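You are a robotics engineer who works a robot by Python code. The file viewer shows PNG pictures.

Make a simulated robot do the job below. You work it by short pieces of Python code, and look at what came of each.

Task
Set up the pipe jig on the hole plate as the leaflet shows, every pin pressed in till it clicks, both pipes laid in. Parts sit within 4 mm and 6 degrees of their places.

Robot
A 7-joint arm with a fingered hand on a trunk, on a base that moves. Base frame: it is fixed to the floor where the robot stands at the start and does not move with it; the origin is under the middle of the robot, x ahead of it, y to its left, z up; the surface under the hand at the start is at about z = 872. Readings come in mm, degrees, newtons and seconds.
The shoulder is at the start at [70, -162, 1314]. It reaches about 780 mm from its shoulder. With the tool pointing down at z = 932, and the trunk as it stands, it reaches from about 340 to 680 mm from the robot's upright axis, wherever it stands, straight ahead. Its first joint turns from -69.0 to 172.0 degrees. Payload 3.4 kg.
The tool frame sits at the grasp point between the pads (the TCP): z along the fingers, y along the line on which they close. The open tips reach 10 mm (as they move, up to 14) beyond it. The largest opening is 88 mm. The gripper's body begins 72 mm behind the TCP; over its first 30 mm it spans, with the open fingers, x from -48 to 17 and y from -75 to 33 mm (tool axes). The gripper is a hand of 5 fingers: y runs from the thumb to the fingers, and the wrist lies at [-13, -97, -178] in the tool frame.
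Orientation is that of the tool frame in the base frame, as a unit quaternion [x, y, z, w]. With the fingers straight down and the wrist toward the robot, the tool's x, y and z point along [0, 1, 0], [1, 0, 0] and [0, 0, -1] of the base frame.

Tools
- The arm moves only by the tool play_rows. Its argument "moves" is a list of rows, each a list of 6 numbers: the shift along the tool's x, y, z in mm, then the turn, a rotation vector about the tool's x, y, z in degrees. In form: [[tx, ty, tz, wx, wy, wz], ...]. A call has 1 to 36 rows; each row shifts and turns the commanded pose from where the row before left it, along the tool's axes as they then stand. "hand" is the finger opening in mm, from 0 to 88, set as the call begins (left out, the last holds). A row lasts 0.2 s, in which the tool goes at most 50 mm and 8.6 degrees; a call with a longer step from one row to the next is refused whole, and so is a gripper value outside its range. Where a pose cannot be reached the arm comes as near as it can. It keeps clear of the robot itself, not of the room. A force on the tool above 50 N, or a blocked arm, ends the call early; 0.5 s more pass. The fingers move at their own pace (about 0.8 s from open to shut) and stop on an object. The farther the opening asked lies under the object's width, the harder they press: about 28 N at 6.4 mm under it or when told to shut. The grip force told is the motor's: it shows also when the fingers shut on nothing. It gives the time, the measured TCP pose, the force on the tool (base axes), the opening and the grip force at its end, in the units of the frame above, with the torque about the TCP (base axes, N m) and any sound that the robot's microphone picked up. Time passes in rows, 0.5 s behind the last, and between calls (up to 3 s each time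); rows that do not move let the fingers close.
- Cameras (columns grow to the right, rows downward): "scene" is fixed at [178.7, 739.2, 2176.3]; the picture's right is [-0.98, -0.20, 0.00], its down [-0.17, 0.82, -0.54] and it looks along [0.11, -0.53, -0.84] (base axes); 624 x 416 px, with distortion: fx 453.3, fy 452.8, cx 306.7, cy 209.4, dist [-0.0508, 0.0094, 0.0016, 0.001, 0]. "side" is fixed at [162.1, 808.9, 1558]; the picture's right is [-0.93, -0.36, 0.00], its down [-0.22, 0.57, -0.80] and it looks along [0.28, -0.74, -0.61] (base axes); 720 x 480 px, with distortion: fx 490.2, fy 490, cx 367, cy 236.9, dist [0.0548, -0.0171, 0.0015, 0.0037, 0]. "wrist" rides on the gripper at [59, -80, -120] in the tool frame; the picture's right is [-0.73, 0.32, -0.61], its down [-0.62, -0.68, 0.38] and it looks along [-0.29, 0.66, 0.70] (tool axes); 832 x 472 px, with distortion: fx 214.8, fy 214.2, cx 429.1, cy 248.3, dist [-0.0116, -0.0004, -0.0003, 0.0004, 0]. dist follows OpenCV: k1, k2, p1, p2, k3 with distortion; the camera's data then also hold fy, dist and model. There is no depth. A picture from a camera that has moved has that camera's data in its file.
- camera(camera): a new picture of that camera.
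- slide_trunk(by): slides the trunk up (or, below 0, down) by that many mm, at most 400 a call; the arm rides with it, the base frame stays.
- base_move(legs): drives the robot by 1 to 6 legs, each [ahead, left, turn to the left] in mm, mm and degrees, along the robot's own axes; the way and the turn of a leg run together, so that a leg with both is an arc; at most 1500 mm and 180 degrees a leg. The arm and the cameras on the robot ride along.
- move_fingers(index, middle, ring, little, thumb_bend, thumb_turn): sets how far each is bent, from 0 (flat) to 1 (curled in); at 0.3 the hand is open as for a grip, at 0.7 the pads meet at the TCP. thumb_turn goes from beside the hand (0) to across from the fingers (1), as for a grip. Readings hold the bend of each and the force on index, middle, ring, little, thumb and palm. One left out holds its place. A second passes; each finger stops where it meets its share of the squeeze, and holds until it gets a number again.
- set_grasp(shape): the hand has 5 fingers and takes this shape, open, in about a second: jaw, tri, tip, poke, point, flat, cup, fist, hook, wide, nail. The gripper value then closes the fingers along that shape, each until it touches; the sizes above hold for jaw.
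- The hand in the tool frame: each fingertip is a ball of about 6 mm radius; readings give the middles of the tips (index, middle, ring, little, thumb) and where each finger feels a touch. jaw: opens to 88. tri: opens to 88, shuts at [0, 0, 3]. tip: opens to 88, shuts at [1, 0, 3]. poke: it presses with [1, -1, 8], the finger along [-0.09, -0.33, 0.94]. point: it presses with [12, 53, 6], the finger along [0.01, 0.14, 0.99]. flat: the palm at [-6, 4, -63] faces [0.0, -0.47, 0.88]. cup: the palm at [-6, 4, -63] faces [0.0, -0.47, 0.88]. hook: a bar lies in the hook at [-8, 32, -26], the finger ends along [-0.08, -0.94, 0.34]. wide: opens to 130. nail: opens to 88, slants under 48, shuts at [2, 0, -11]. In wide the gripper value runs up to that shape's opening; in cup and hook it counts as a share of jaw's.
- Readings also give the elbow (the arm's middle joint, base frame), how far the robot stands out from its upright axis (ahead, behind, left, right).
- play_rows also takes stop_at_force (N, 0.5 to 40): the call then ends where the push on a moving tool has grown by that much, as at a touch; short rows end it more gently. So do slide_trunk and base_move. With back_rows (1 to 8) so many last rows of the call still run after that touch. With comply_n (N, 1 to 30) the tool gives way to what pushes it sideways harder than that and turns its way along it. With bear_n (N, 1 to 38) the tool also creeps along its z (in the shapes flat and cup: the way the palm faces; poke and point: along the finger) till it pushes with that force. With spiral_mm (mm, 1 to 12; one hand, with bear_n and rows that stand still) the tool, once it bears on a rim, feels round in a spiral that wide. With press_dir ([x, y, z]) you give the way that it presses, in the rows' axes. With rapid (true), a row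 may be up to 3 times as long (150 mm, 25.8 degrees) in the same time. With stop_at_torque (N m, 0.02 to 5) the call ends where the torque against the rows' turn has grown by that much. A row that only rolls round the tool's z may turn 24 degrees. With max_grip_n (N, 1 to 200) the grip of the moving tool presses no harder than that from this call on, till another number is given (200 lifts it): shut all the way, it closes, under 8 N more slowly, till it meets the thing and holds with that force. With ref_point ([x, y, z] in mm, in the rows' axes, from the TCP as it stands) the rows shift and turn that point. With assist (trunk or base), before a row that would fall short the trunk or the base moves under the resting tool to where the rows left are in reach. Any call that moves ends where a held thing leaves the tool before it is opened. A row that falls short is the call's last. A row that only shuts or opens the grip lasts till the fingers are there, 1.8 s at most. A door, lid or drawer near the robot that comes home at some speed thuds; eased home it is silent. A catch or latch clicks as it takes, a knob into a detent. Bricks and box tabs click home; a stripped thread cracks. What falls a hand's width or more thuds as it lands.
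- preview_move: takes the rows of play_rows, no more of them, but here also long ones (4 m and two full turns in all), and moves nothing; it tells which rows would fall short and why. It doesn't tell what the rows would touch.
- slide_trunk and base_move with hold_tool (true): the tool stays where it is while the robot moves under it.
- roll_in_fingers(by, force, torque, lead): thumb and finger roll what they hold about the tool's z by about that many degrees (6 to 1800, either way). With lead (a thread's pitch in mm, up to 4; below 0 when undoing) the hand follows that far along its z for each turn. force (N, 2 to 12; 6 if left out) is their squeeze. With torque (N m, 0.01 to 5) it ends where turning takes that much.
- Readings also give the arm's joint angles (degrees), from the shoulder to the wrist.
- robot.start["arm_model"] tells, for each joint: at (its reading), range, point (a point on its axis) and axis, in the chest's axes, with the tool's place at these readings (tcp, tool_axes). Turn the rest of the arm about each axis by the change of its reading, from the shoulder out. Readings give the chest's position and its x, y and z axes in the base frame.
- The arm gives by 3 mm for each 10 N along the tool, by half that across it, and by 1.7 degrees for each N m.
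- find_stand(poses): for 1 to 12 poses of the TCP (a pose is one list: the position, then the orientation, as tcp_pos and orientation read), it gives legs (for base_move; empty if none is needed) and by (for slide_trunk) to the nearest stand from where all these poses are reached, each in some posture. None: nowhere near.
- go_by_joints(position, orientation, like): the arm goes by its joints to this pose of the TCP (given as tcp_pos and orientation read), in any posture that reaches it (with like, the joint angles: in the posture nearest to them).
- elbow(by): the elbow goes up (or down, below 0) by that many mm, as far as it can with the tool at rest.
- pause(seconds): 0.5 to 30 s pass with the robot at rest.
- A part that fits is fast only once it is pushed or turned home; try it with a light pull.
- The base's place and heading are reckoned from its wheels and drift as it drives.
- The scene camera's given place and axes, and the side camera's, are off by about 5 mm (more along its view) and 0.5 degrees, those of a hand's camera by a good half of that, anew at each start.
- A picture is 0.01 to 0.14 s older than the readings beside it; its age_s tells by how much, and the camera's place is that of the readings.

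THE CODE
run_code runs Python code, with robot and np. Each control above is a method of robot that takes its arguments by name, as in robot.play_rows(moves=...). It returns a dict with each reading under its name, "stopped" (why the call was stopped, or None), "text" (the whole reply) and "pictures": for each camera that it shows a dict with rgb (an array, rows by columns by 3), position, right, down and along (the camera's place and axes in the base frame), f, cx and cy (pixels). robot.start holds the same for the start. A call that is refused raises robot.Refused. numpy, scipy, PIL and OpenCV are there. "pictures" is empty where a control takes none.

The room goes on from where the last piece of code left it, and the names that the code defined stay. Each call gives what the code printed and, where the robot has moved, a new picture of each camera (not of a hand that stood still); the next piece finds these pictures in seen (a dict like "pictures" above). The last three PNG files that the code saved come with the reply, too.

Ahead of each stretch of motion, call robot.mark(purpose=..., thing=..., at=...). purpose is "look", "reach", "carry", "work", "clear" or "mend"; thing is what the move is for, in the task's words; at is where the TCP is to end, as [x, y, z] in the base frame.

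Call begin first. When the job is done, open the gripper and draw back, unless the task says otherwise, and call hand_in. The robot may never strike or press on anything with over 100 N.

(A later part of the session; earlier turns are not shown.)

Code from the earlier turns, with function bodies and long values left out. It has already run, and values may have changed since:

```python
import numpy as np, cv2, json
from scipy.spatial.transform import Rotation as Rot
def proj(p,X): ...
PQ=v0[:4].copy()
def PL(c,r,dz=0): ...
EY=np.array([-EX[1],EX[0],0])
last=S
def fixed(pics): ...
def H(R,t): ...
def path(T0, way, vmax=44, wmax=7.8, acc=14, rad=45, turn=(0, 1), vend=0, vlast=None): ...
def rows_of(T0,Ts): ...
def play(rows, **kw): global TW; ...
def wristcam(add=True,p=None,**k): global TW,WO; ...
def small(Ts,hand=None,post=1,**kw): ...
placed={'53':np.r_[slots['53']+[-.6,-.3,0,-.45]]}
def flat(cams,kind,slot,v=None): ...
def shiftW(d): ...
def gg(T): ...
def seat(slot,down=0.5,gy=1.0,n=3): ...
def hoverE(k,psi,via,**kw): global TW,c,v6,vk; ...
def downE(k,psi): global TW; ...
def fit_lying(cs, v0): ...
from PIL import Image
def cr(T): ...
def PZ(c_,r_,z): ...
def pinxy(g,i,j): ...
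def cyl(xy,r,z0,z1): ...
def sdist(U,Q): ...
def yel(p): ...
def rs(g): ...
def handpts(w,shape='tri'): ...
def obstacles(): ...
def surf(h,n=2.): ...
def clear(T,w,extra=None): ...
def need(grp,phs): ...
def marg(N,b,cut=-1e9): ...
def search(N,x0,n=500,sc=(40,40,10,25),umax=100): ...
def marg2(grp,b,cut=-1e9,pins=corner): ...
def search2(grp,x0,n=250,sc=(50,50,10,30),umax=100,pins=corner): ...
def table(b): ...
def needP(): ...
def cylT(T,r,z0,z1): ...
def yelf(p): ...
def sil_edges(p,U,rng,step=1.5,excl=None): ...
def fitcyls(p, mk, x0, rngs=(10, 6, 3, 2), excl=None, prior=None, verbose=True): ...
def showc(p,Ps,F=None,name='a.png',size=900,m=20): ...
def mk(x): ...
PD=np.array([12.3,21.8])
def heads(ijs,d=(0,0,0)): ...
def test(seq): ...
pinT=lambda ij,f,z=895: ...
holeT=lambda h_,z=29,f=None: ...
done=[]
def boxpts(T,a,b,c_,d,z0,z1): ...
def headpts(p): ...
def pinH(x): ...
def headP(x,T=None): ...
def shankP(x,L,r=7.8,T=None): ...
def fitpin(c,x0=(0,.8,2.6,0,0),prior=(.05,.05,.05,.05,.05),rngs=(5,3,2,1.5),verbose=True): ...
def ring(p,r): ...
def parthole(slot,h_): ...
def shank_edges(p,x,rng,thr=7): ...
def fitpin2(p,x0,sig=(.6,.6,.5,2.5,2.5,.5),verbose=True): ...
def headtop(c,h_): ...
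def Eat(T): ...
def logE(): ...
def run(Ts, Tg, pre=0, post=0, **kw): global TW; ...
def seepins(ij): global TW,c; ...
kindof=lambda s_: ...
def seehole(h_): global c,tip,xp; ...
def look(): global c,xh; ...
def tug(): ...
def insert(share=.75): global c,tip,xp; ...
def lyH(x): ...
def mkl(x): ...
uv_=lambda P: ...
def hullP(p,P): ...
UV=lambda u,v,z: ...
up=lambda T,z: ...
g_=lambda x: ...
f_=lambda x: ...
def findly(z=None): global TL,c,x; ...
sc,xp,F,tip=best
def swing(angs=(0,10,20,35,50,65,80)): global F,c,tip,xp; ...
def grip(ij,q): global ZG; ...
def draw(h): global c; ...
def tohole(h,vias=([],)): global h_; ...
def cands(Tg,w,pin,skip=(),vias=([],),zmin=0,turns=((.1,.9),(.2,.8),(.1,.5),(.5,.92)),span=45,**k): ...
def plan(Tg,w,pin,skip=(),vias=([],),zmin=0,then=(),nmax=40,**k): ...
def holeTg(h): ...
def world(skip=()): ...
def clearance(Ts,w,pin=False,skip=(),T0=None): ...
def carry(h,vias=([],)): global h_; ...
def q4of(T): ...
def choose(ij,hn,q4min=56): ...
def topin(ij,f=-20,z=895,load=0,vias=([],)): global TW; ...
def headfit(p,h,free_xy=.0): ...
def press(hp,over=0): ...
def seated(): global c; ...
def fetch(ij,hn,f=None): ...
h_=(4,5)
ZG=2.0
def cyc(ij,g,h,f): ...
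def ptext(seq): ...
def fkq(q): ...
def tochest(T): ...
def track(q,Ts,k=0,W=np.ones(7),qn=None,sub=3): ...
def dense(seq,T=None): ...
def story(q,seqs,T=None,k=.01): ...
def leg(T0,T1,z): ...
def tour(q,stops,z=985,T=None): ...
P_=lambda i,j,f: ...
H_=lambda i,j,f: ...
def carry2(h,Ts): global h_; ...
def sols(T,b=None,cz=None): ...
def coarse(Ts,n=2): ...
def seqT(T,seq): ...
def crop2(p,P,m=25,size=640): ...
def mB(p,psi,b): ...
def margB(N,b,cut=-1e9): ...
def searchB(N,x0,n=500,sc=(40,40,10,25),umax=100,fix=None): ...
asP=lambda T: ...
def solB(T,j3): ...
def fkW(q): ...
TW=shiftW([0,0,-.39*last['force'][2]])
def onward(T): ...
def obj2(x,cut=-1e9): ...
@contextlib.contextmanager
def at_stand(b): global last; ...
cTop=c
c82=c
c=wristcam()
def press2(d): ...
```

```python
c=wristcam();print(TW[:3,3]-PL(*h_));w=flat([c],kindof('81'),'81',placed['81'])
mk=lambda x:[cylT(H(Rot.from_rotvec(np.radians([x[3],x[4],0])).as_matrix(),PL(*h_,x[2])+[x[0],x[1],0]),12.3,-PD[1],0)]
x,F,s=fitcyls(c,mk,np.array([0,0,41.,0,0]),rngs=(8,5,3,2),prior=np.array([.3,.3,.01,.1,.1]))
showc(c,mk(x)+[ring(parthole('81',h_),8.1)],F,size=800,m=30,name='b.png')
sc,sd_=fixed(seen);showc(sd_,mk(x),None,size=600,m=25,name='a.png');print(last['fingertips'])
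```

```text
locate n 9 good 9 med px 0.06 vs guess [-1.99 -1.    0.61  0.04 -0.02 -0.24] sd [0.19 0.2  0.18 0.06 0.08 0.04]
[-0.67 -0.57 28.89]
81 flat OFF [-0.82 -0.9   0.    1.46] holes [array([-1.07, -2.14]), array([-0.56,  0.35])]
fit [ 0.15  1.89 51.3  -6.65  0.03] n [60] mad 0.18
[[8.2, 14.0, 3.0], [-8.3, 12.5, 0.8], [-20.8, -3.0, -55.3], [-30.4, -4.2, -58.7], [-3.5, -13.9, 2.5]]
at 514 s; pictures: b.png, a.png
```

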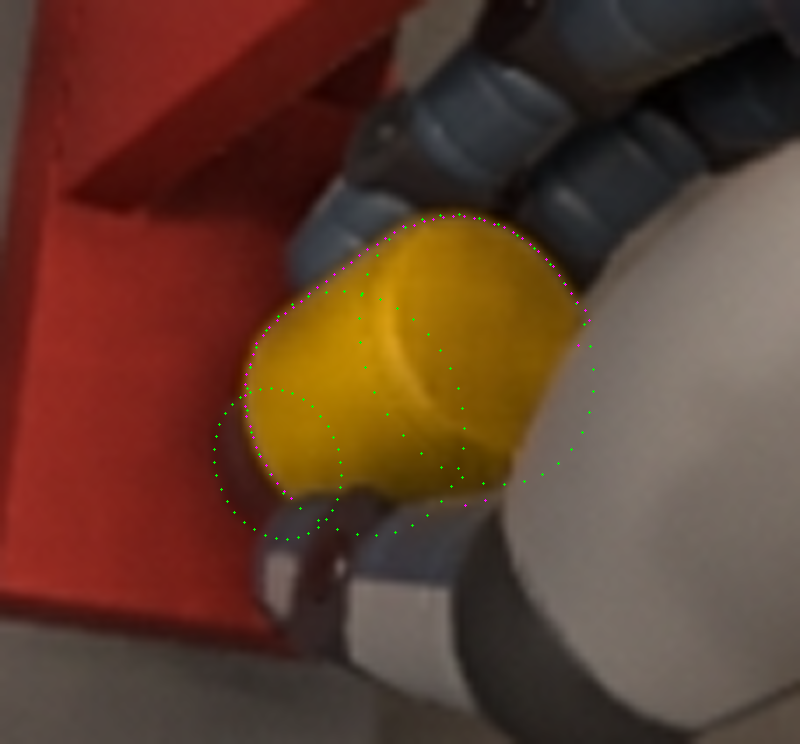

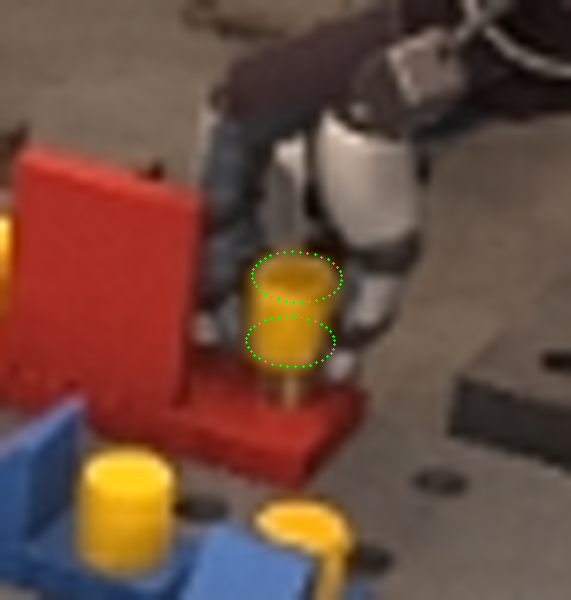

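```python
robot.mark(purpose='mend',thing='pin',at=holeT(h_,29)[:3,3].round().tolist())
Ts=[shiftW([0,0,z]) for z in(4.5,9,11.5)]+[shiftW(EY*y+[0,0,11.5]) for y in(1.5,3,4)]
r=small(Ts,post=2)
def state():
    global c,x
    c=wristcam(verbose=False);w=flat([c],kindof('81'),'81',placed['81'])
    x,F,s=fitcyls(c,mk,x,rngs=(8,5,3,2),prior=np.array([.2,.2,.01,.1,.1]),verbose=False)
    ax=Rot.from_rotvec(np.radians([x[3],x[4],0])).as_matrix()[:,2]
    print('TCP',TW[:3,3]-PL(*h_),'head top',x,'tip',x[:3]-ax*50.5,last['fingertips'][:2],last['fingertips'][4])
    showc(c,mk(x)+[ring(parthole('81',h_),8.1)],F,size=700,m=30,name='b.png');return w
w=state()
```

```text
stopped None; time 515.6; tcp_pos [370.8, -368.3, 916.0]; force [-1.3, -2.5, 2.6]; torque [-0.05, -0.07, 0.04]; grip_width 17.5; finger_force 19.7; finger forces [10.5, 11.8, 0.0, 0.0, 17.0, 0.1]; joint angles [-22.6, 11.5, 19.7, 101.1, 2.6, -48.5, 25.1]; cz 1441.2
  * mean force [0.02, -3.66, 1.99]
  * touch [[6.3, 12.3, 3.0], [-6.1, 12.7, 2.6], None, None, [-1.6, -10.3, 2.4]]
  (pose from readings) [-3.11 -0.74 -8.82]
81 flat OFF [-0.08  0.39  0.    0.09] holes [array([-0.1 ,  0.31]), array([-0.06,  0.46])]
TCP [-0.49  2.74 30.67] head top [ 1.18  4.51 51.04 -6.41  0.02] tip [ 1.17 -1.13  0.86] [[8.0, 15.1, 2.7], [-8.2, 14.3, 2.0]] [-3.9, -14.3, 2.0]
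at 516 s; pictures: scene, wrist, side, b.png
```

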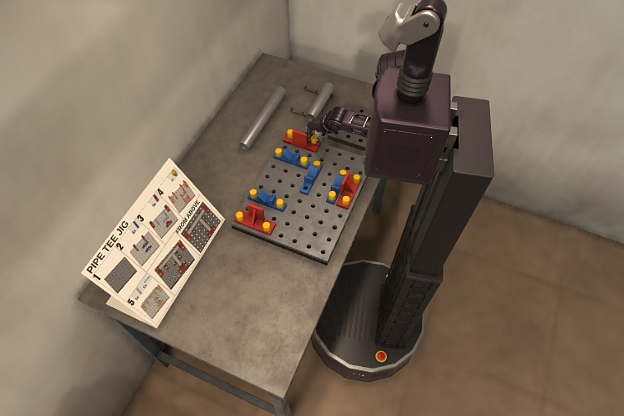

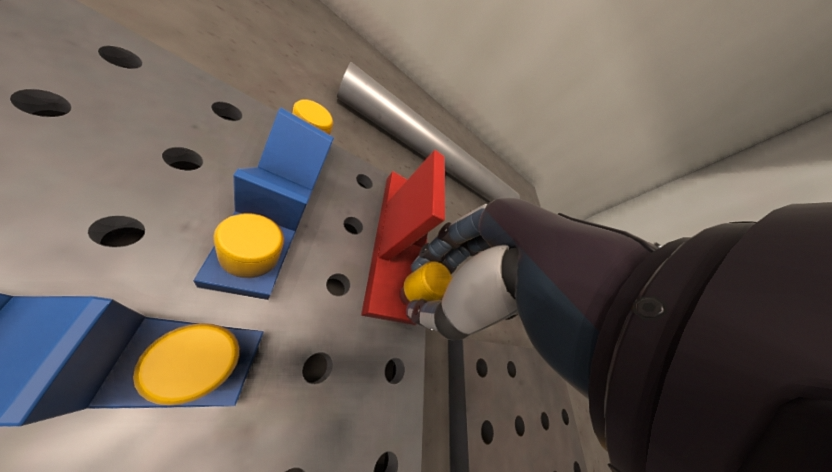

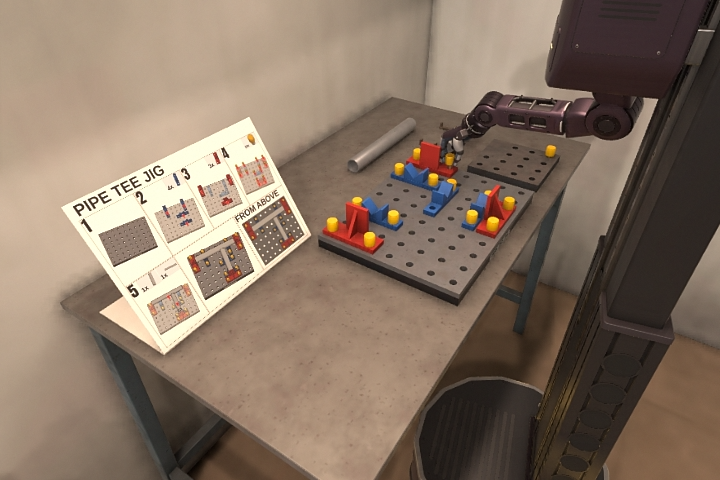

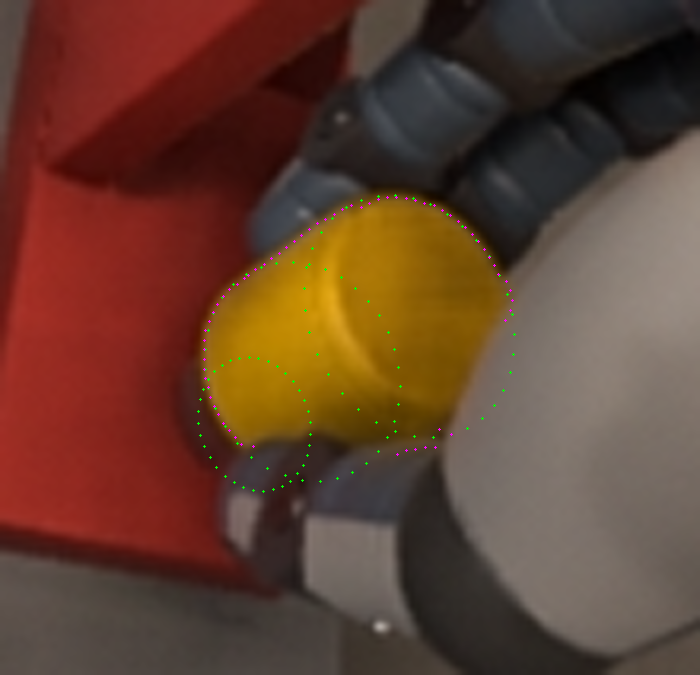

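```python
placed['81']=w
dd=np.array([-1.1,-2.7,0])
Ts=[shiftW(dd*.5+[0,0,.8]),shiftW(dd+[0,0,.8])]+[shiftW(dd+[0,0,-z]) for z in(1.2,3.5,6)]
r=small(Ts,post=1,max_grip_n=10,stop_at_force=9)
x[:2]=0;x[2]-=3;x[3]=-2
w=state()
```

```text
stopped None; time 517.1; tcp_pos [370.7, -370.1, 912.6]; force [0.5, -1.0, 6.2]; torque [-0.02, -0.07, -0.01]; grip_width 18.1; finger_force 9.8; finger forces [6.8, 8.0, 0.1, 0.0, 9.4, 0.0]; joint angles [-22.4, 11.8, 19.7, 99.6, 3.0, -47.2, 24.9]; cz 1441.9
  * touch [[6.2, 12.5, 3.0], [-5.3, 11.9, 1.2], None, None, [-0.9, -10.8, 1.7]]
81 flat OFF [-0.    0.57  0.   -0.14] holes [array([0.02, 0.69]), array([-0.03,  0.45])]
TCP [-1.03  0.99 25.98] head top [ 0.19  3.51 47.2  -5.7  -1.17] tip [ 1.22 -1.51 -3.04] [[8.0, 15.1, 2.7], [-8.2, 14.3, 2.0]] [-2.1, -15.0, 2.6]
at 517 s; pictures: scene, wrist, side, b.png
```

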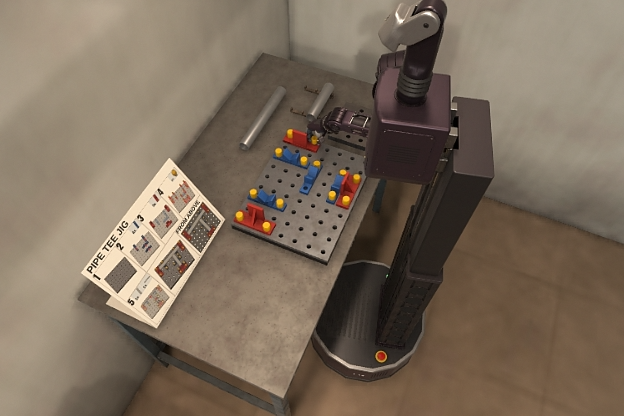

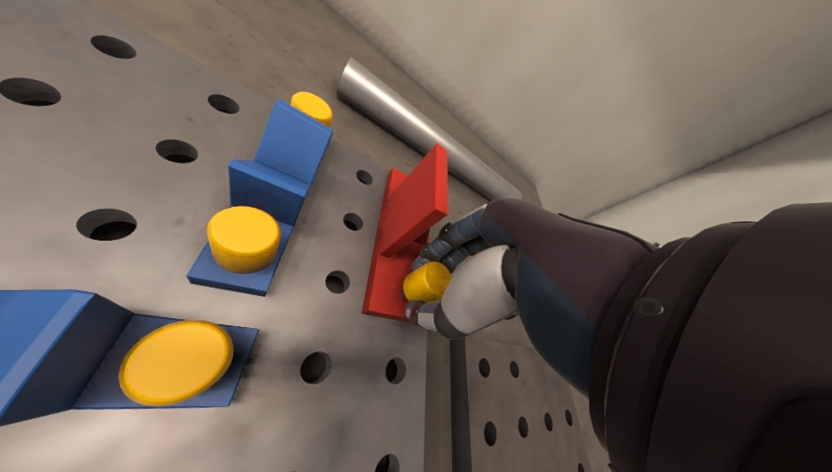

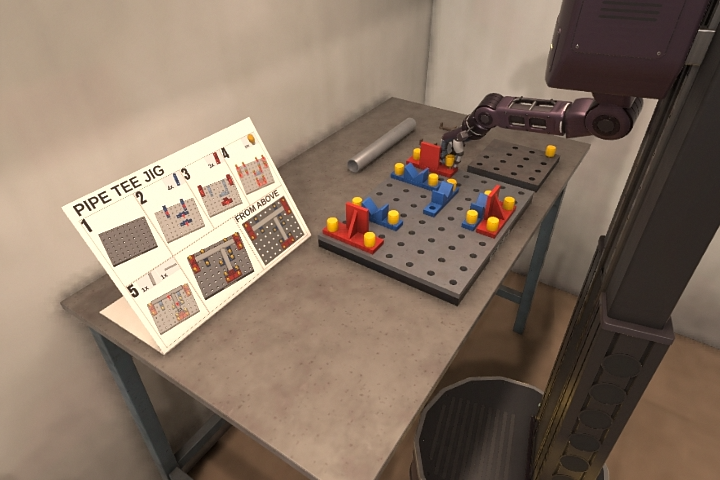

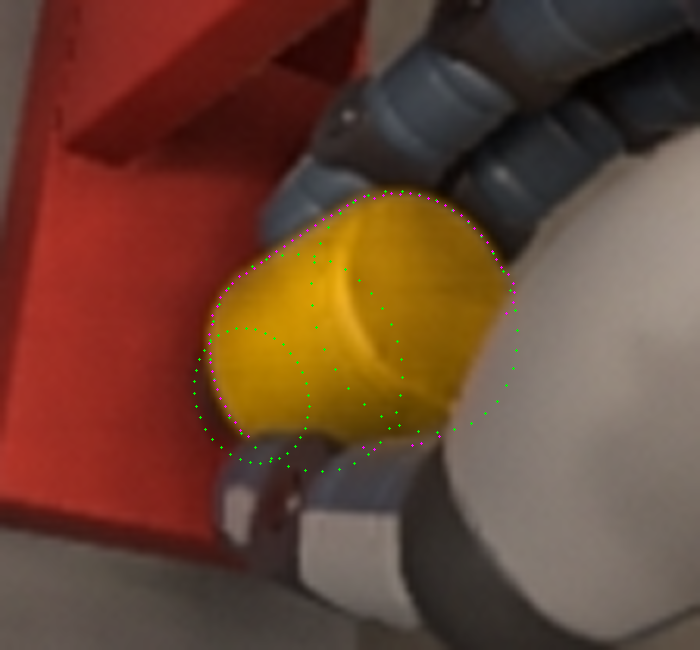

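```python
r=play([[0,0,-2.5,0,0,0],[0]*6]+[[0,0,-d_,0,0,0] for d_ in(6,7)],hand=34)
x[3]=-3;w=state()
```

```text
stopped None; time 518.4; tcp_pos [369.5, -371.6, 924.5]; force [-0.7, 0.2, 0.2]; torque [0.03, 0.02, 0.02]; grip_width 34.8; finger_force 0.0; finger forces [0.0, 0.0, 0.0, 0.0, 0.0, 0.1]; joint angles [-23.1, 12.3, 20.2, 102.9, 3.8, -50.3, 24.9]; cz 1441.8
81 flat OFF [-0.17  0.57  0.   -0.24] holes [array([-0.12,  0.78]), array([-0.21,  0.36])]
TCP [-1.2   0.27 39.39] head top [ 0.87  1.87 45.32 -3.26  0.25] tip [ 0.65 -1.   -5.1 ] [[7.3, 22.5, 3.1], [-7.4, 23.1, 2.9]] [0.4, -22.3, 2.5]
at 518 s; pictures: scene, wrist, side, b.png
```

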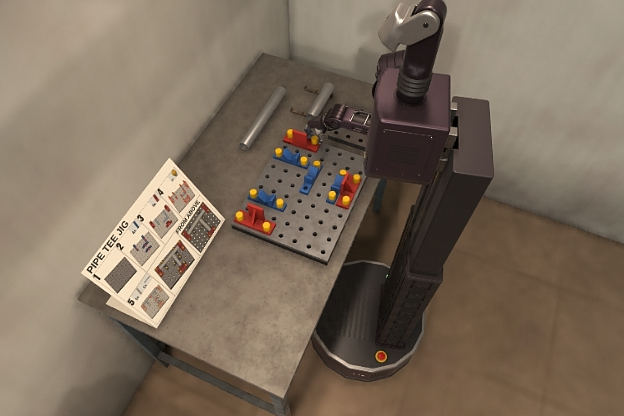

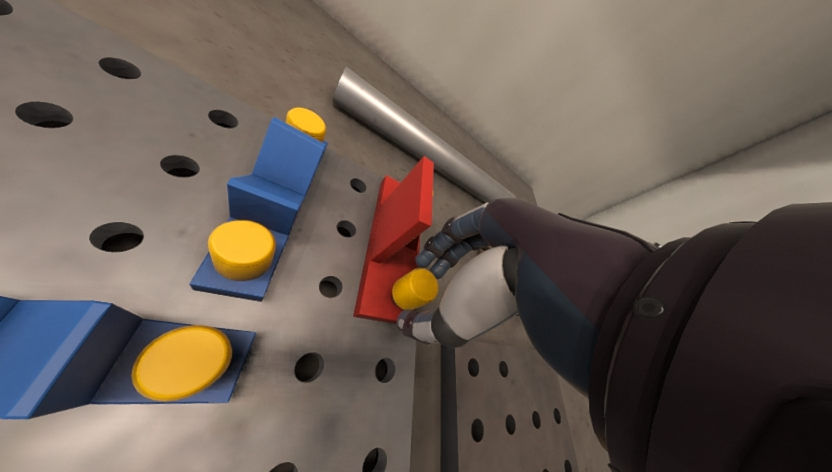

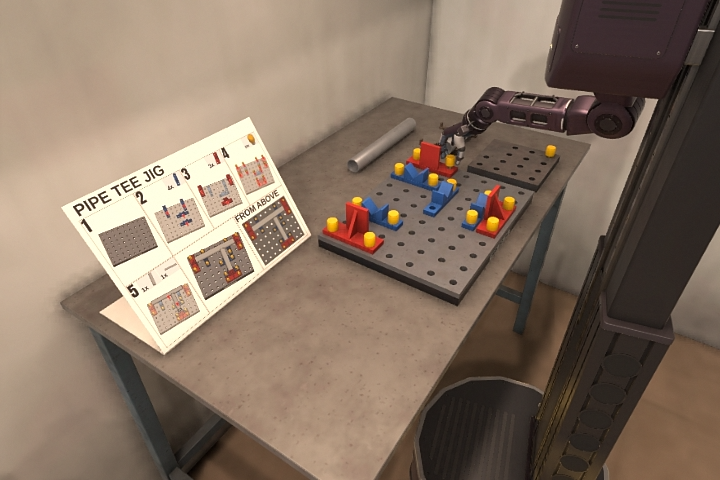

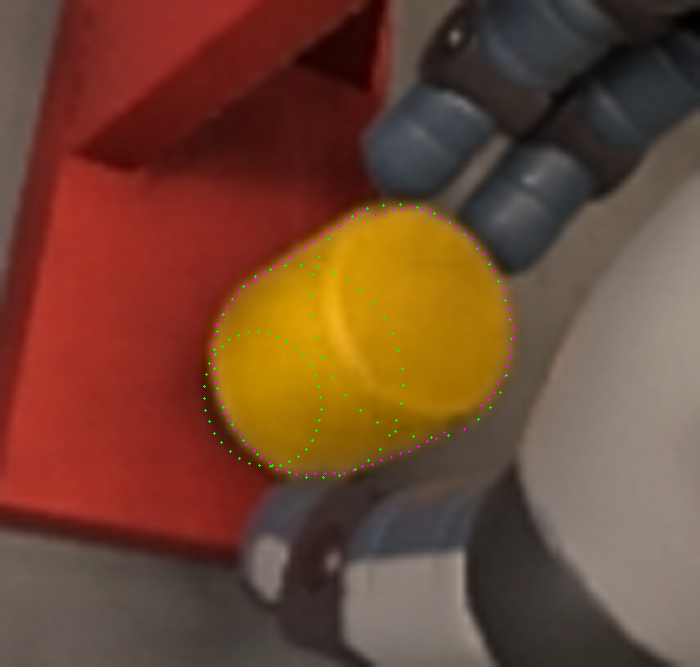

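```python
r=play(rows_of(TW,[shiftW([1.3,.6,-1])])+[[0]*6]*3,hand=14.5,max_grip_n=10)
ff=r['finger forces'];assert 14<r['grip_width']<23 and min(ff[0],ff[1],ff[4])>1.2
w=state();ZG=TW[2,3]-PQ[2]-(x[2]-9);print('ZG',ZG)
assert -1<ZG<5
hp=np.r_[x[:2]*.8,0];press(hp)
c=wristcam();print(TW[:3,3]-PL(*h_),headtop(c,h_));w=flat([c],kindof('81'),'81',placed['81'])
showc(c,[cylT(H(np.eye(3),PL(*h_,34.5)),12.3,-PD[1],0)],None,size=700,m=25,name='b.png')
```

```text
stopped None; time 519.7; tcp_pos [371.4, -370.0, 924.3]; force [-0.1, 0.4, -0.6]; torque [-0.04, -0.02, 0.01]; grip_width 21.5; finger_force 7.3; finger forces [3.4, 1.7, 0.0, 0.1, 5.1, 0.0]; joint angles [-23.0, 12.1, 20.0, 102.7, 3.6, -50.1, 24.9]; cz 1441.0
  * mean force [-0.26, -0.17, 0.35]
  * touch [[5.2, 12.1, 3.1], [-4.5, 12.3, 3.4], None, None, [-0.7, -12.5, 1.8]]
81 flat OFF [-0.17  0.56  0.   -0.25] holes [array([-0.12,  0.77]), array([-0.21,  0.35])]
TCP [-0.53  1.46 38.08] head top [ 0.96  1.5  45.09 -2.53  1.  ] tip [ 0.08 -0.73 -5.35] [[6.7, 15.1, 3.4], [-6.8, 15.6, 3.0]] [-0.7, -15.4, 1.9]
ZG 1.9837306691346726
stopped None; time 521.0; tcp_pos [372.5, -370.7, 909.7]; force [-2.3, 0.9, 16.7]; torque [0.01, -0.06, 0.0]; grip_width 18.1; finger_force 20.2; finger forces [10.5, 7.8, 0.1, 0.0, 21.0, 0.0]; joint angles [-22.1, 11.9, 19.8, 98.8, 3.2, -46.5, 24.7]; cz 1441.0
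  * touch [[4.9, 11.9, 3.0], [-5.7, 11.0, 3.6], None, None, [0.6, -12.3, 2.0]]
  * heard snap
  (pose from readings) [0.42 0.08 8.16]
stopped None; time 522.1; tcp_pos [370.4, -371.2, 913.0]; force [-0.4, 1.7, 2.2]; torque [0.03, -0.06, 0.02]; grip_width 17.3; finger_force 19.6; finger forces [10.0, 6.5, 0.0, 0.1, 17.9, 0.1]; joint angles [-22.4, 12.0, 19.9, 99.7, 3.5, -47.6, 24.7]; cz 1441.4
  * mean force [-1.02, 2.13, 2.17]
  * touch [[5.1, 12.5, 2.3], [-5.4, 11.2, 3.0], None, None, [-0.2, -11.9, 2.4]]
stopped None; time 522.9; tcp_pos [370.3, -371.4, 912.8]; force [-1.8, 0.1, 0.0]; torque [-0.02, 0.0, -0.03]; grip_width 16.6; finger_force 13.6; finger forces [6.5, 5.9, 0.0, 0.0, 11.9, 0.1]; joint angles [-22.5, 11.8, 19.9, 100.1, 3.2, -47.9, 24.8]; cz 1441.1
  * mean force [-0.84, -0.47, -0.33]
  * touch [[6.4, 13.0, 4.3], [-6.0, 10.4, 3.1], None, None, [0.6, -12.4, 1.5]]
  (pose from readings) [-2.12 -0.73 -8.03]
locate n 9 good 8 med px 0.10 vs guess [-1.68 -1.23  1.14  0.01  0.17 -0.09] sd [0.19 0.2  0.18 0.05 0.08 0.04]
[-1.34  0.03 27.68] (array([35.1, 12.2]), 69)
81 flat OFF [-0.05  0.38  0.   -0.1 ] holes [array([-0.03,  0.46]), array([-0.07,  0.29])]
at 523 s; pictures: scene, wrist, side, b.png
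```

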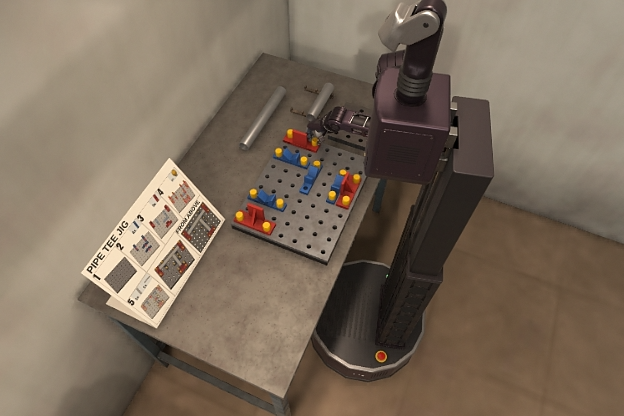

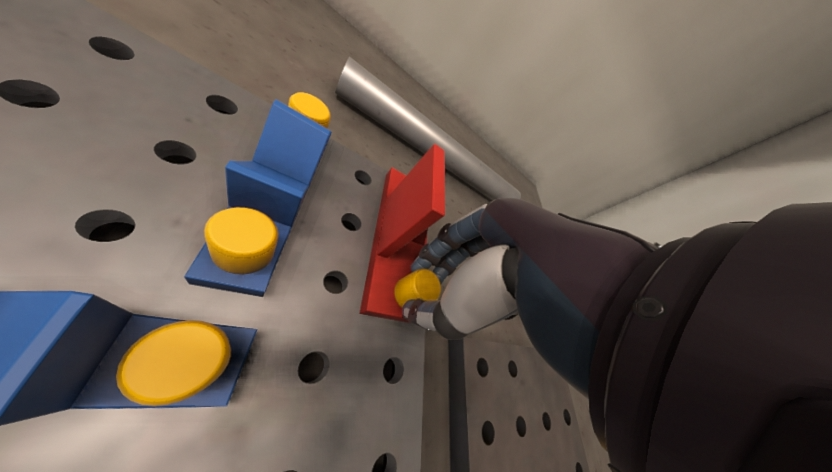

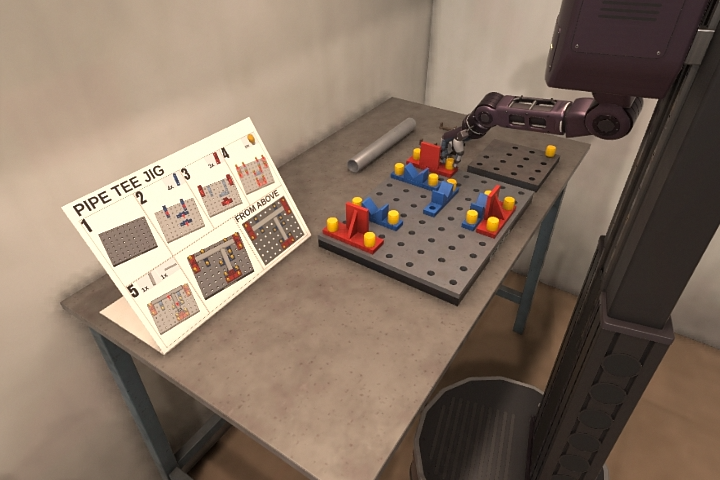

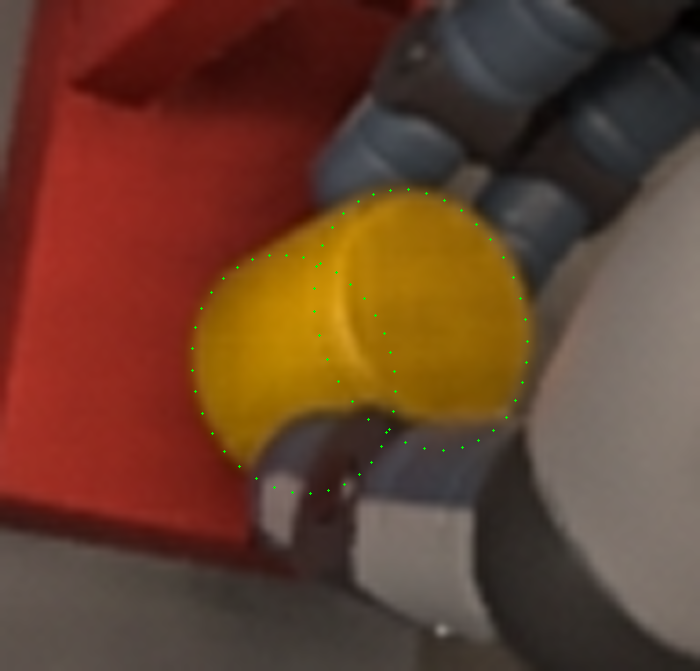

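```python
placed['81']=w;c82b=c;seated()
robot.mark(purpose='clear',thing='pin',at=(TW[:3,3]+[0,0,40]).round().tolist())
Tg=pinT((0,3),-16,893.7)@H(np.eye(3),[-.1,-.5,0])
Ts=path(TW,[np.r_[TW[:2,3],995],np.r_[Tg[:2,3],1005],Tg],rad=26,turn=(.2,.8),acc=12)
Q=track(last['joint angles'],Ts,.01);cl=clearance(Ts,37,False,((0,3),(8,2)))[:,0]
print(len(Ts),Q[-1].round(0),np.abs(Q[:,5]).min(),cl.round(0));assert Q[-1,5]<0 and cl.min()>3
robot.mark(purpose='reach',thing='pin',at=Tg[:3,3].round().tolist())
r=run(Ts,Tg,pre=1,hand=37);q=seepins((0,3));print(q)
assert np.linalg.norm(q[:2])<6
grip((0,3),q);draw((4,3))
```

```text
head top (array([35.1, 12.2]), 69) pull 0.0
16 [-41.  28.  44.  56. 102. -33. -71.   0.] 20.422488994393834 [ 7. 12. 16. 16. 16. 16. 16. 16. 16. 16. 16. 16. 16. 16. 16. 11.]
stopped None; time 527.5; tcp_pos [126.1, -576.0, 897.2]; force [0.5, 0.0, -0.4]; torque [0.03, 0.0, -0.03]; grip_width 38.1; finger_force 0.1; finger forces [0.0, 0.1, 0.0, 0.0, 0.0, 0.1]; joint angles [-37.8, 24.0, 52.9, 59.1, 89.3, -38.9, -66.6]; cz 1440.3
hand off plan [0.4 2.8 1.2] r 12.3 n [88] mad 0.10
[-2.57  1.51 -5.46]
stopped None; time 529.0; tcp_pos [126.4, -579.2, 896.4]; force [-0.7, -0.7, 0.3]; torque [-0.03, 0.01, -0.01]; grip_width 21.0; finger_force 9.7; finger forces [3.9, 4.4, 0.1, 0.1, 7.8, 0.1]; joint angles [-37.6, 24.5, 53.1, 58.2, 89.6, -39.2, -67.1]; cz 1440.3
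  * mean force [0.02, -0.04, -0.11]
  * touch [[5.6, 12.5, 3.4], [-6.4, 12.0, 3.8], None, None, [0.7, -10.5, 1.8]]
hand off plan [-1.2 -1.2 -1. ] r 12.1 n [66] mad 0.13
gripped [ 1.34  1.11 -6.47] [[7.3, 16.2, 2.9], [-7.4, 14.6, 3.3]] [0.0, -14.9, 2.4]
stopped None; time 530.5; tcp_pos [125.1, -579.3, 924.5]; force [-0.1, 0.0, -0.8]; torque [-0.01, -0.04, -0.04]; grip_width 20.9; finger_force 9.7; finger forces [3.7, 4.2, 0.0, 0.1, 7.7, 0.0]; joint angles [-42.8, 24.0, 53.4, 66.8, 87.0, -39.3, -58.7]; cz 1440.3
  * touch [[5.7, 11.8, 3.8], [-5.5, 12.1, 3.2], None, None, [1.3, -10.8, 1.9]]
drawn [ 1.44  0.86  2.54 -1.55 -0.52] [[7.3, 16.2, 2.9], [-7.4, 14.6, 3.3]] [0.0, -14.9, 2.4]
at 530 s; pictures: scene, wrist, side, a.png
```

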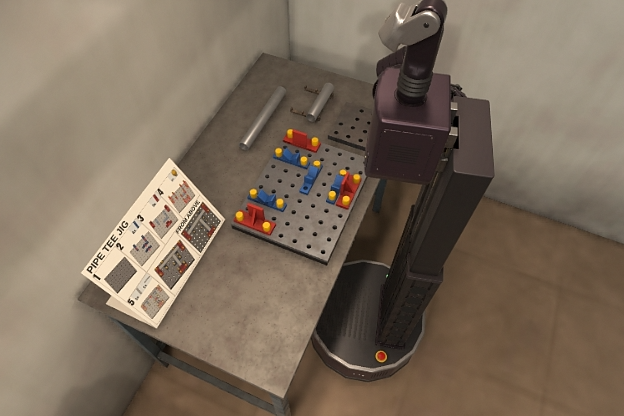

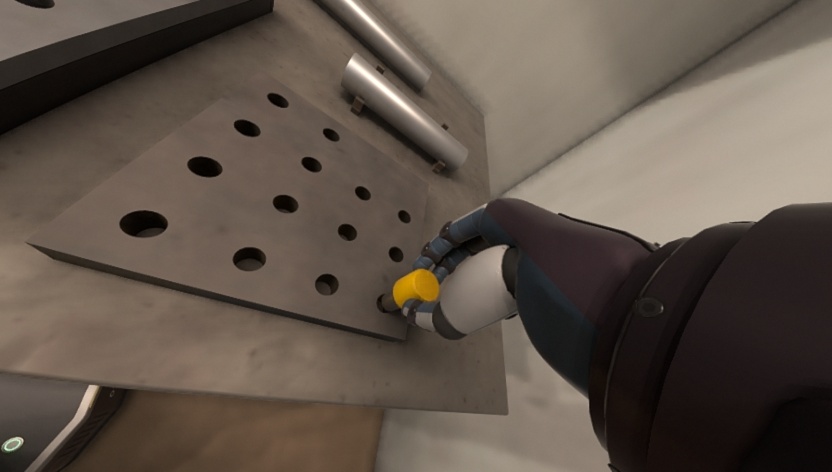

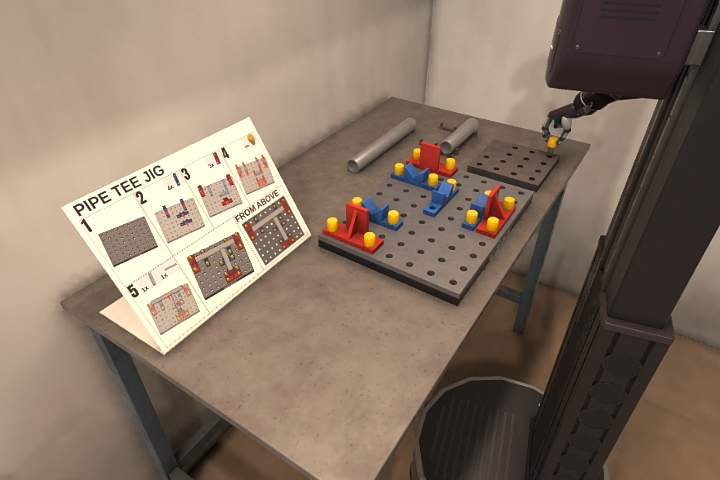

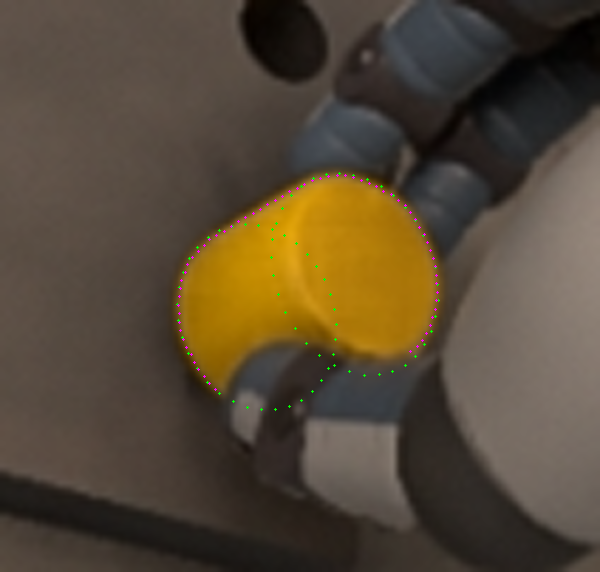

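```python
cH=c;d=carry((4,3));c43=c
```

```text
plan (21, 996, 0, (0.1, 0.9))
stopped None; time 535.5; tcp_pos [366.0, -165.8, 949.6]; force [0.9, 0.8, -1.5]; torque [0.03, 0.0, -0.02]; grip_width 19.6; finger_force 9.8; finger forces [3.7, 4.7, 0.0, 0.1, 7.5, 0.0]; joint angles [-27.8, 12.1, -5.4, 118.6, 4.3, -52.7, 5.5]; cz 1440.1
  * touch [[5.7, 11.4, 3.0], [-6.3, 12.0, 3.3], None, None, [0.4, -11.5, 2.1]]
locate n 21 good 21 med px 0.14 vs guess [-0.77 -0.17  1.   -0.32  0.46  0.07] sd [0.17 0.16 0.1  0.04 0.05 0.03]
53 flat OFF [-0.34  0.21  0.   -0.13] holes [array([-0.46,  0.24]), array([-0.23,  0.19])]
pin [ 1.24  0.64  2.84  0.98 -1.11 -0.13] n 67 33 tip in tool [ 0.49 -0.02 41.63]
tip - part hole [ 0.25 -1.03 11.56] part hole - plate hole [-0.23  0.19] TCP - hole [ 0.02 -1.06 65.4 ]
at 536 s; pictures: scene, wrist, side, b.png
```

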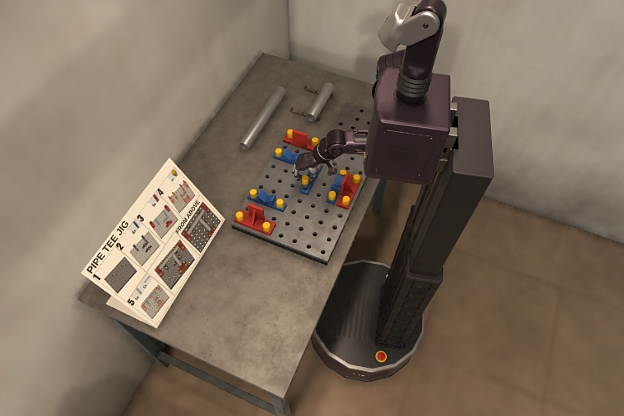

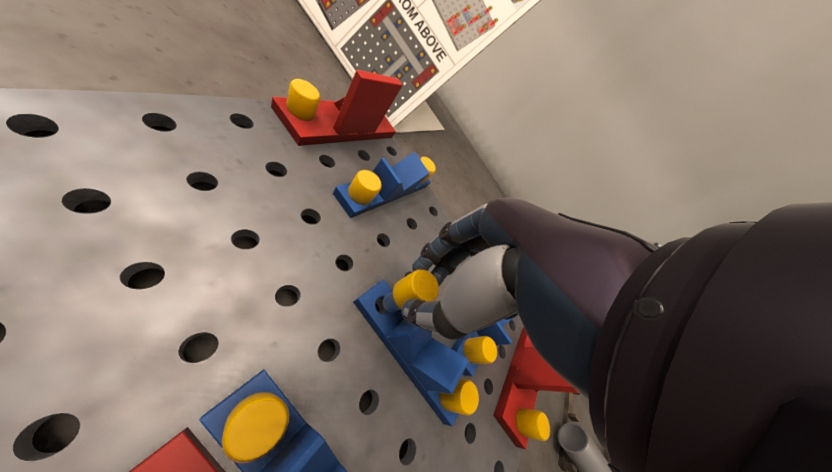

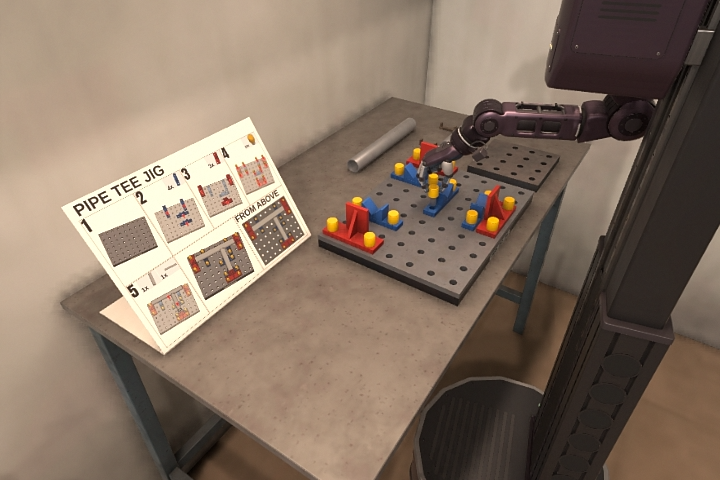

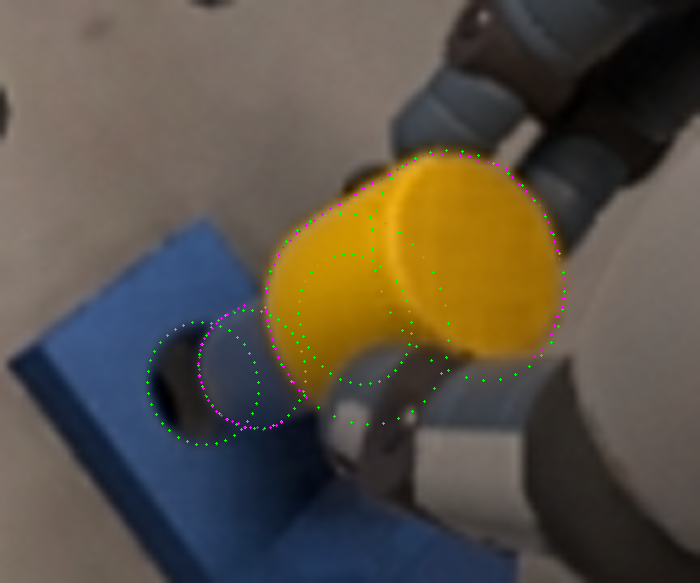

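```python
hp=insert();press(hp)
c=wristcam();print(TW[:3,3]-PL(*h_),headtop(c,h_))
```

```text
pin [ 1.35  0.5   2.62  0.88 -1.16 -0.18] n 67 33 tip in tool [ 0.56 -0.1  41.41]
aim [-0.11  0.92  0.  ] tip height 22.3
stopped None; time 536.9; tcp_pos [367.1, -164.7, 933.2]; force [-1.3, 0.0, 2.9]; torque [0.01, 0.01, 0.01]; grip_width 19.6; finger_force 10.6; finger forces [3.5, 4.8, 0.0, 0.0, 8.6, 0.0]; joint angles [-27.0, 11.5, -5.9, 114.3, 3.8, -49.1, 5.3]; cz 1440.2
  * touch [[6.3, 12.2, 3.2], [-6.1, 11.8, 3.0], None, None, [0.6, -10.2, 2.1]]
head over hole [ 0.86  2.05 47.47]
stopped None; time 538.7; tcp_pos [366.9, -165.9, 912.2]; force [-4.5, 0.2, 25.3]; torque [0.0, -0.01, 0.01]; grip_width 18.3; finger_force 20.2; finger forces [10.6, 11.7, 0.0, 0.0, 24.2, 0.0]; joint angles [-26.0, 12.6, -7.2, 108.7, 3.6, -43.9, 6.7]; cz 1441.0
  * touch [[6.3, 11.3, 1.9], [-3.3, 11.0, 4.1], None, None, [0.2, -13.2, 1.3]]
  * heard snap
  (pose from readings) [ 0.03 -0.28  8.99]
stopped None; time 539.8; tcp_pos [364.6, -166.9, 914.0]; force [-0.7, 1.7, 0.4]; torque [0.04, -0.01, 0.05]; grip_width 17.4; finger_force 20.1; finger forces [10.5, 9.3, 0.1, 0.0, 18.2, 0.0]; joint angles [-26.5, 12.8, -7.1, 109.8, 3.8, -44.8, 6.8]; cz 1439.8
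  * mean force [-1.31, 1.46, 1.16]
  * touch [[6.6, 10.3, 3.3], [-4.2, 11.0, 2.6], None, None, [-0.3, -12.2, 2.1]]
  (pose from readings) [-2.2  -1.08 -9.69]
stopped None; time 540.5; tcp_pos [364.6, -166.8, 914.5]; force [-2.4, 0.8, -2.1]; torque [-0.02, -0.04, 0.03]; grip_width 16.9; finger_force 19.7; finger forces [10.0, 9.4, 0.0, 0.1, 18.0, 0.0]; joint angles [-26.5, 12.7, -7.1, 110.0, 3.6, -45.0, 6.8]; cz 1439.8
  * mean force [-1.49, 0.61, -2.0]
  * touch [[5.9, 11.4, 3.2], [-3.7, 11.4, 3.2], None, None, [-0.1, -11.5, 1.7]]
locate n 19 good 19 med px 0.13 vs guess [-1.34 -1.67  2.55 -0.11  0.12  0.15] sd [0.16 0.13 0.08 0.04 0.05 0.02]
[-0.48 -1.46 29.03] (array([34.7, 12.3]), 65)
at 541 s; pictures: scene, wrist, side
```

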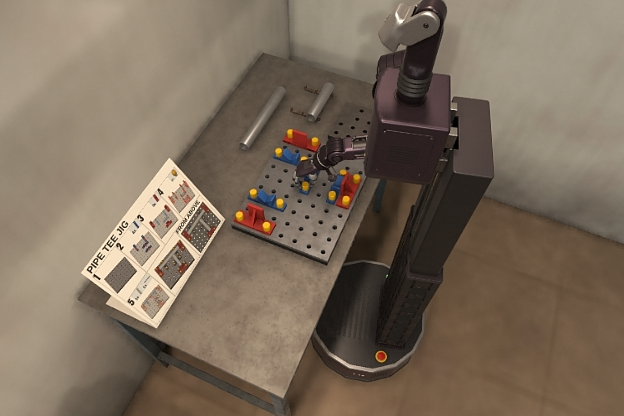

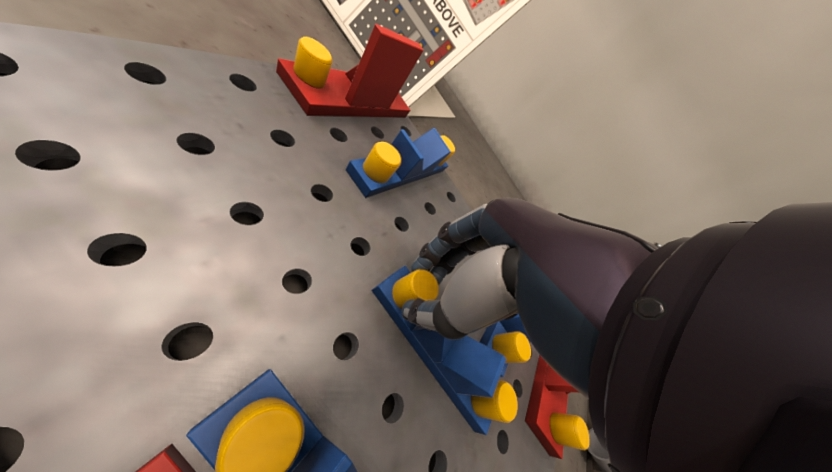

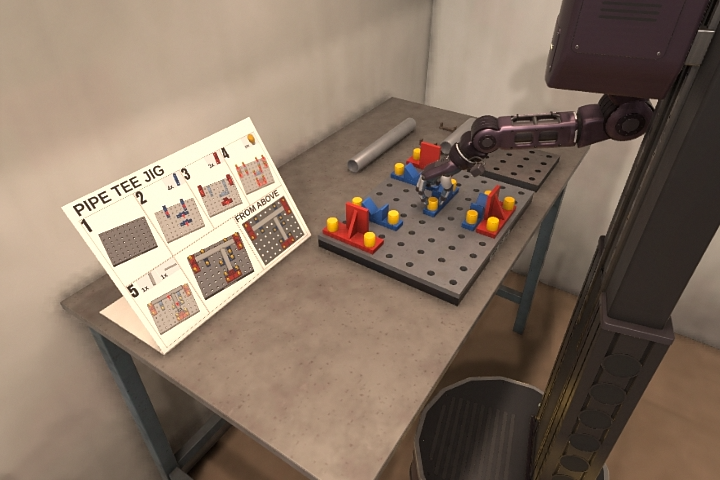

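```python
seated();c43b=c
sc,sd_=fixed(seen)
pics={'43':c43,'43b':c43b,'82':c82,'82b':c82b,'top':cTop,'side':sd_}
def vis(p,h):
    P=cylT(H(np.eye(3),PL(*h,34.5)),12.3,-PD[1],0);u=proj(p,P);hh,ww=p['rgb'].shape[:2]
    if ((P-p['position'])@p['along']).min()<20 or u.min()<3 or u[:,0].max()>ww-3 or u[:,1].max()>hh-3: return 0
    m=np.zeros((hh,ww),np.uint8);cv2.fillConvexPoly(m,cv2.convexHull(u.round().astype(np.int32)),1)
    a=p['rgb'].astype(float);y=(a[...,0]>2.2*a[...,2])&(a[...,1]>1.6*a[...,2])&(a[...,1]>.5*a[...,0])
    return y[m>0].mean()
ims=[]
for h in sorted(done):
    out=[];bestp=None
    for n,p in pics.items():
        v=vis(p,h)
        if v>.6:
            try:
                x,F=headfit(p,h);out.append('%s %.1f r%.1f'%(n,x[0],x[1]))
            except Exception: continue
            d_=np.linalg.norm(p['position']-PL(*h))/p['f']/v**3
            if bestp is None or d_<bestp[0]: bestp=(d_,p)
    print(h,out)
    if bestp:
        im=showc(bestp[1],[cylT(H(np.eye(3),PL(*h,34.5)),12.3,-PD[1],0)],None,size=280,m=5,name=None);z=np.zeros((290,290,3),np.uint8);z[:im.shape[0],:im.shape[1]]=im;cv2.putText(z,str(h),(3,16),0,.6,(255,255,255),1);ims.append(z)
while len(ims)%5: ims.append(ims[0]*0)
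Image.fromarray(np.vstack([np.hstack(ims[i:i+5]) for i in range(0,len(ims),5)])).save('a.png')
```

```text
head top (array([34.7, 12.3]), 66) pull -2.1
(0, 0) ['side 35.4 r11.4']
(0, 2) ['43 35.7 r11.8', '43b 35.6 r12.1', 'top 36.6 r10.9', 'side 35.3 r11.7']
(2, 0) []
(2, 2) ['43 34.4 r12.4', '43b 34.8 r12.4', 'side 34.9 r12.0']
(4, 3) ['43b 34.8 r12.4', 'side 34.9 r11.3']
(4, 5) ['43 33.2 r11.9', 'top 34.3 r12.0', 'side 34.8 r11.6']
(4, 6) ['top 35.0 r11.7', 'side 35.2 r11.6']
(6, 0) ['side 35.0 r12.0']
(6, 2) ['43 34.6 r12.4', '43b 34.8 r12.5', '82 35.1 r11.8', '82b 34.6 r12.4']
(6, 3) ['43 34.9 r12.6', '43b 35.2 r12.5', '82 27.1 r12.9', '82b 27.4 r13.2']
(6, 5) []
(6, 6) ['side 35.4 r11.5']
(8, 0) ['side 35.9 r11.3']
(8, 2) ['43 35.2 r12.2', '43b 35.2 r12.4', '82b 35.2 r12.2']
at 541 s; pictures: a.png
```

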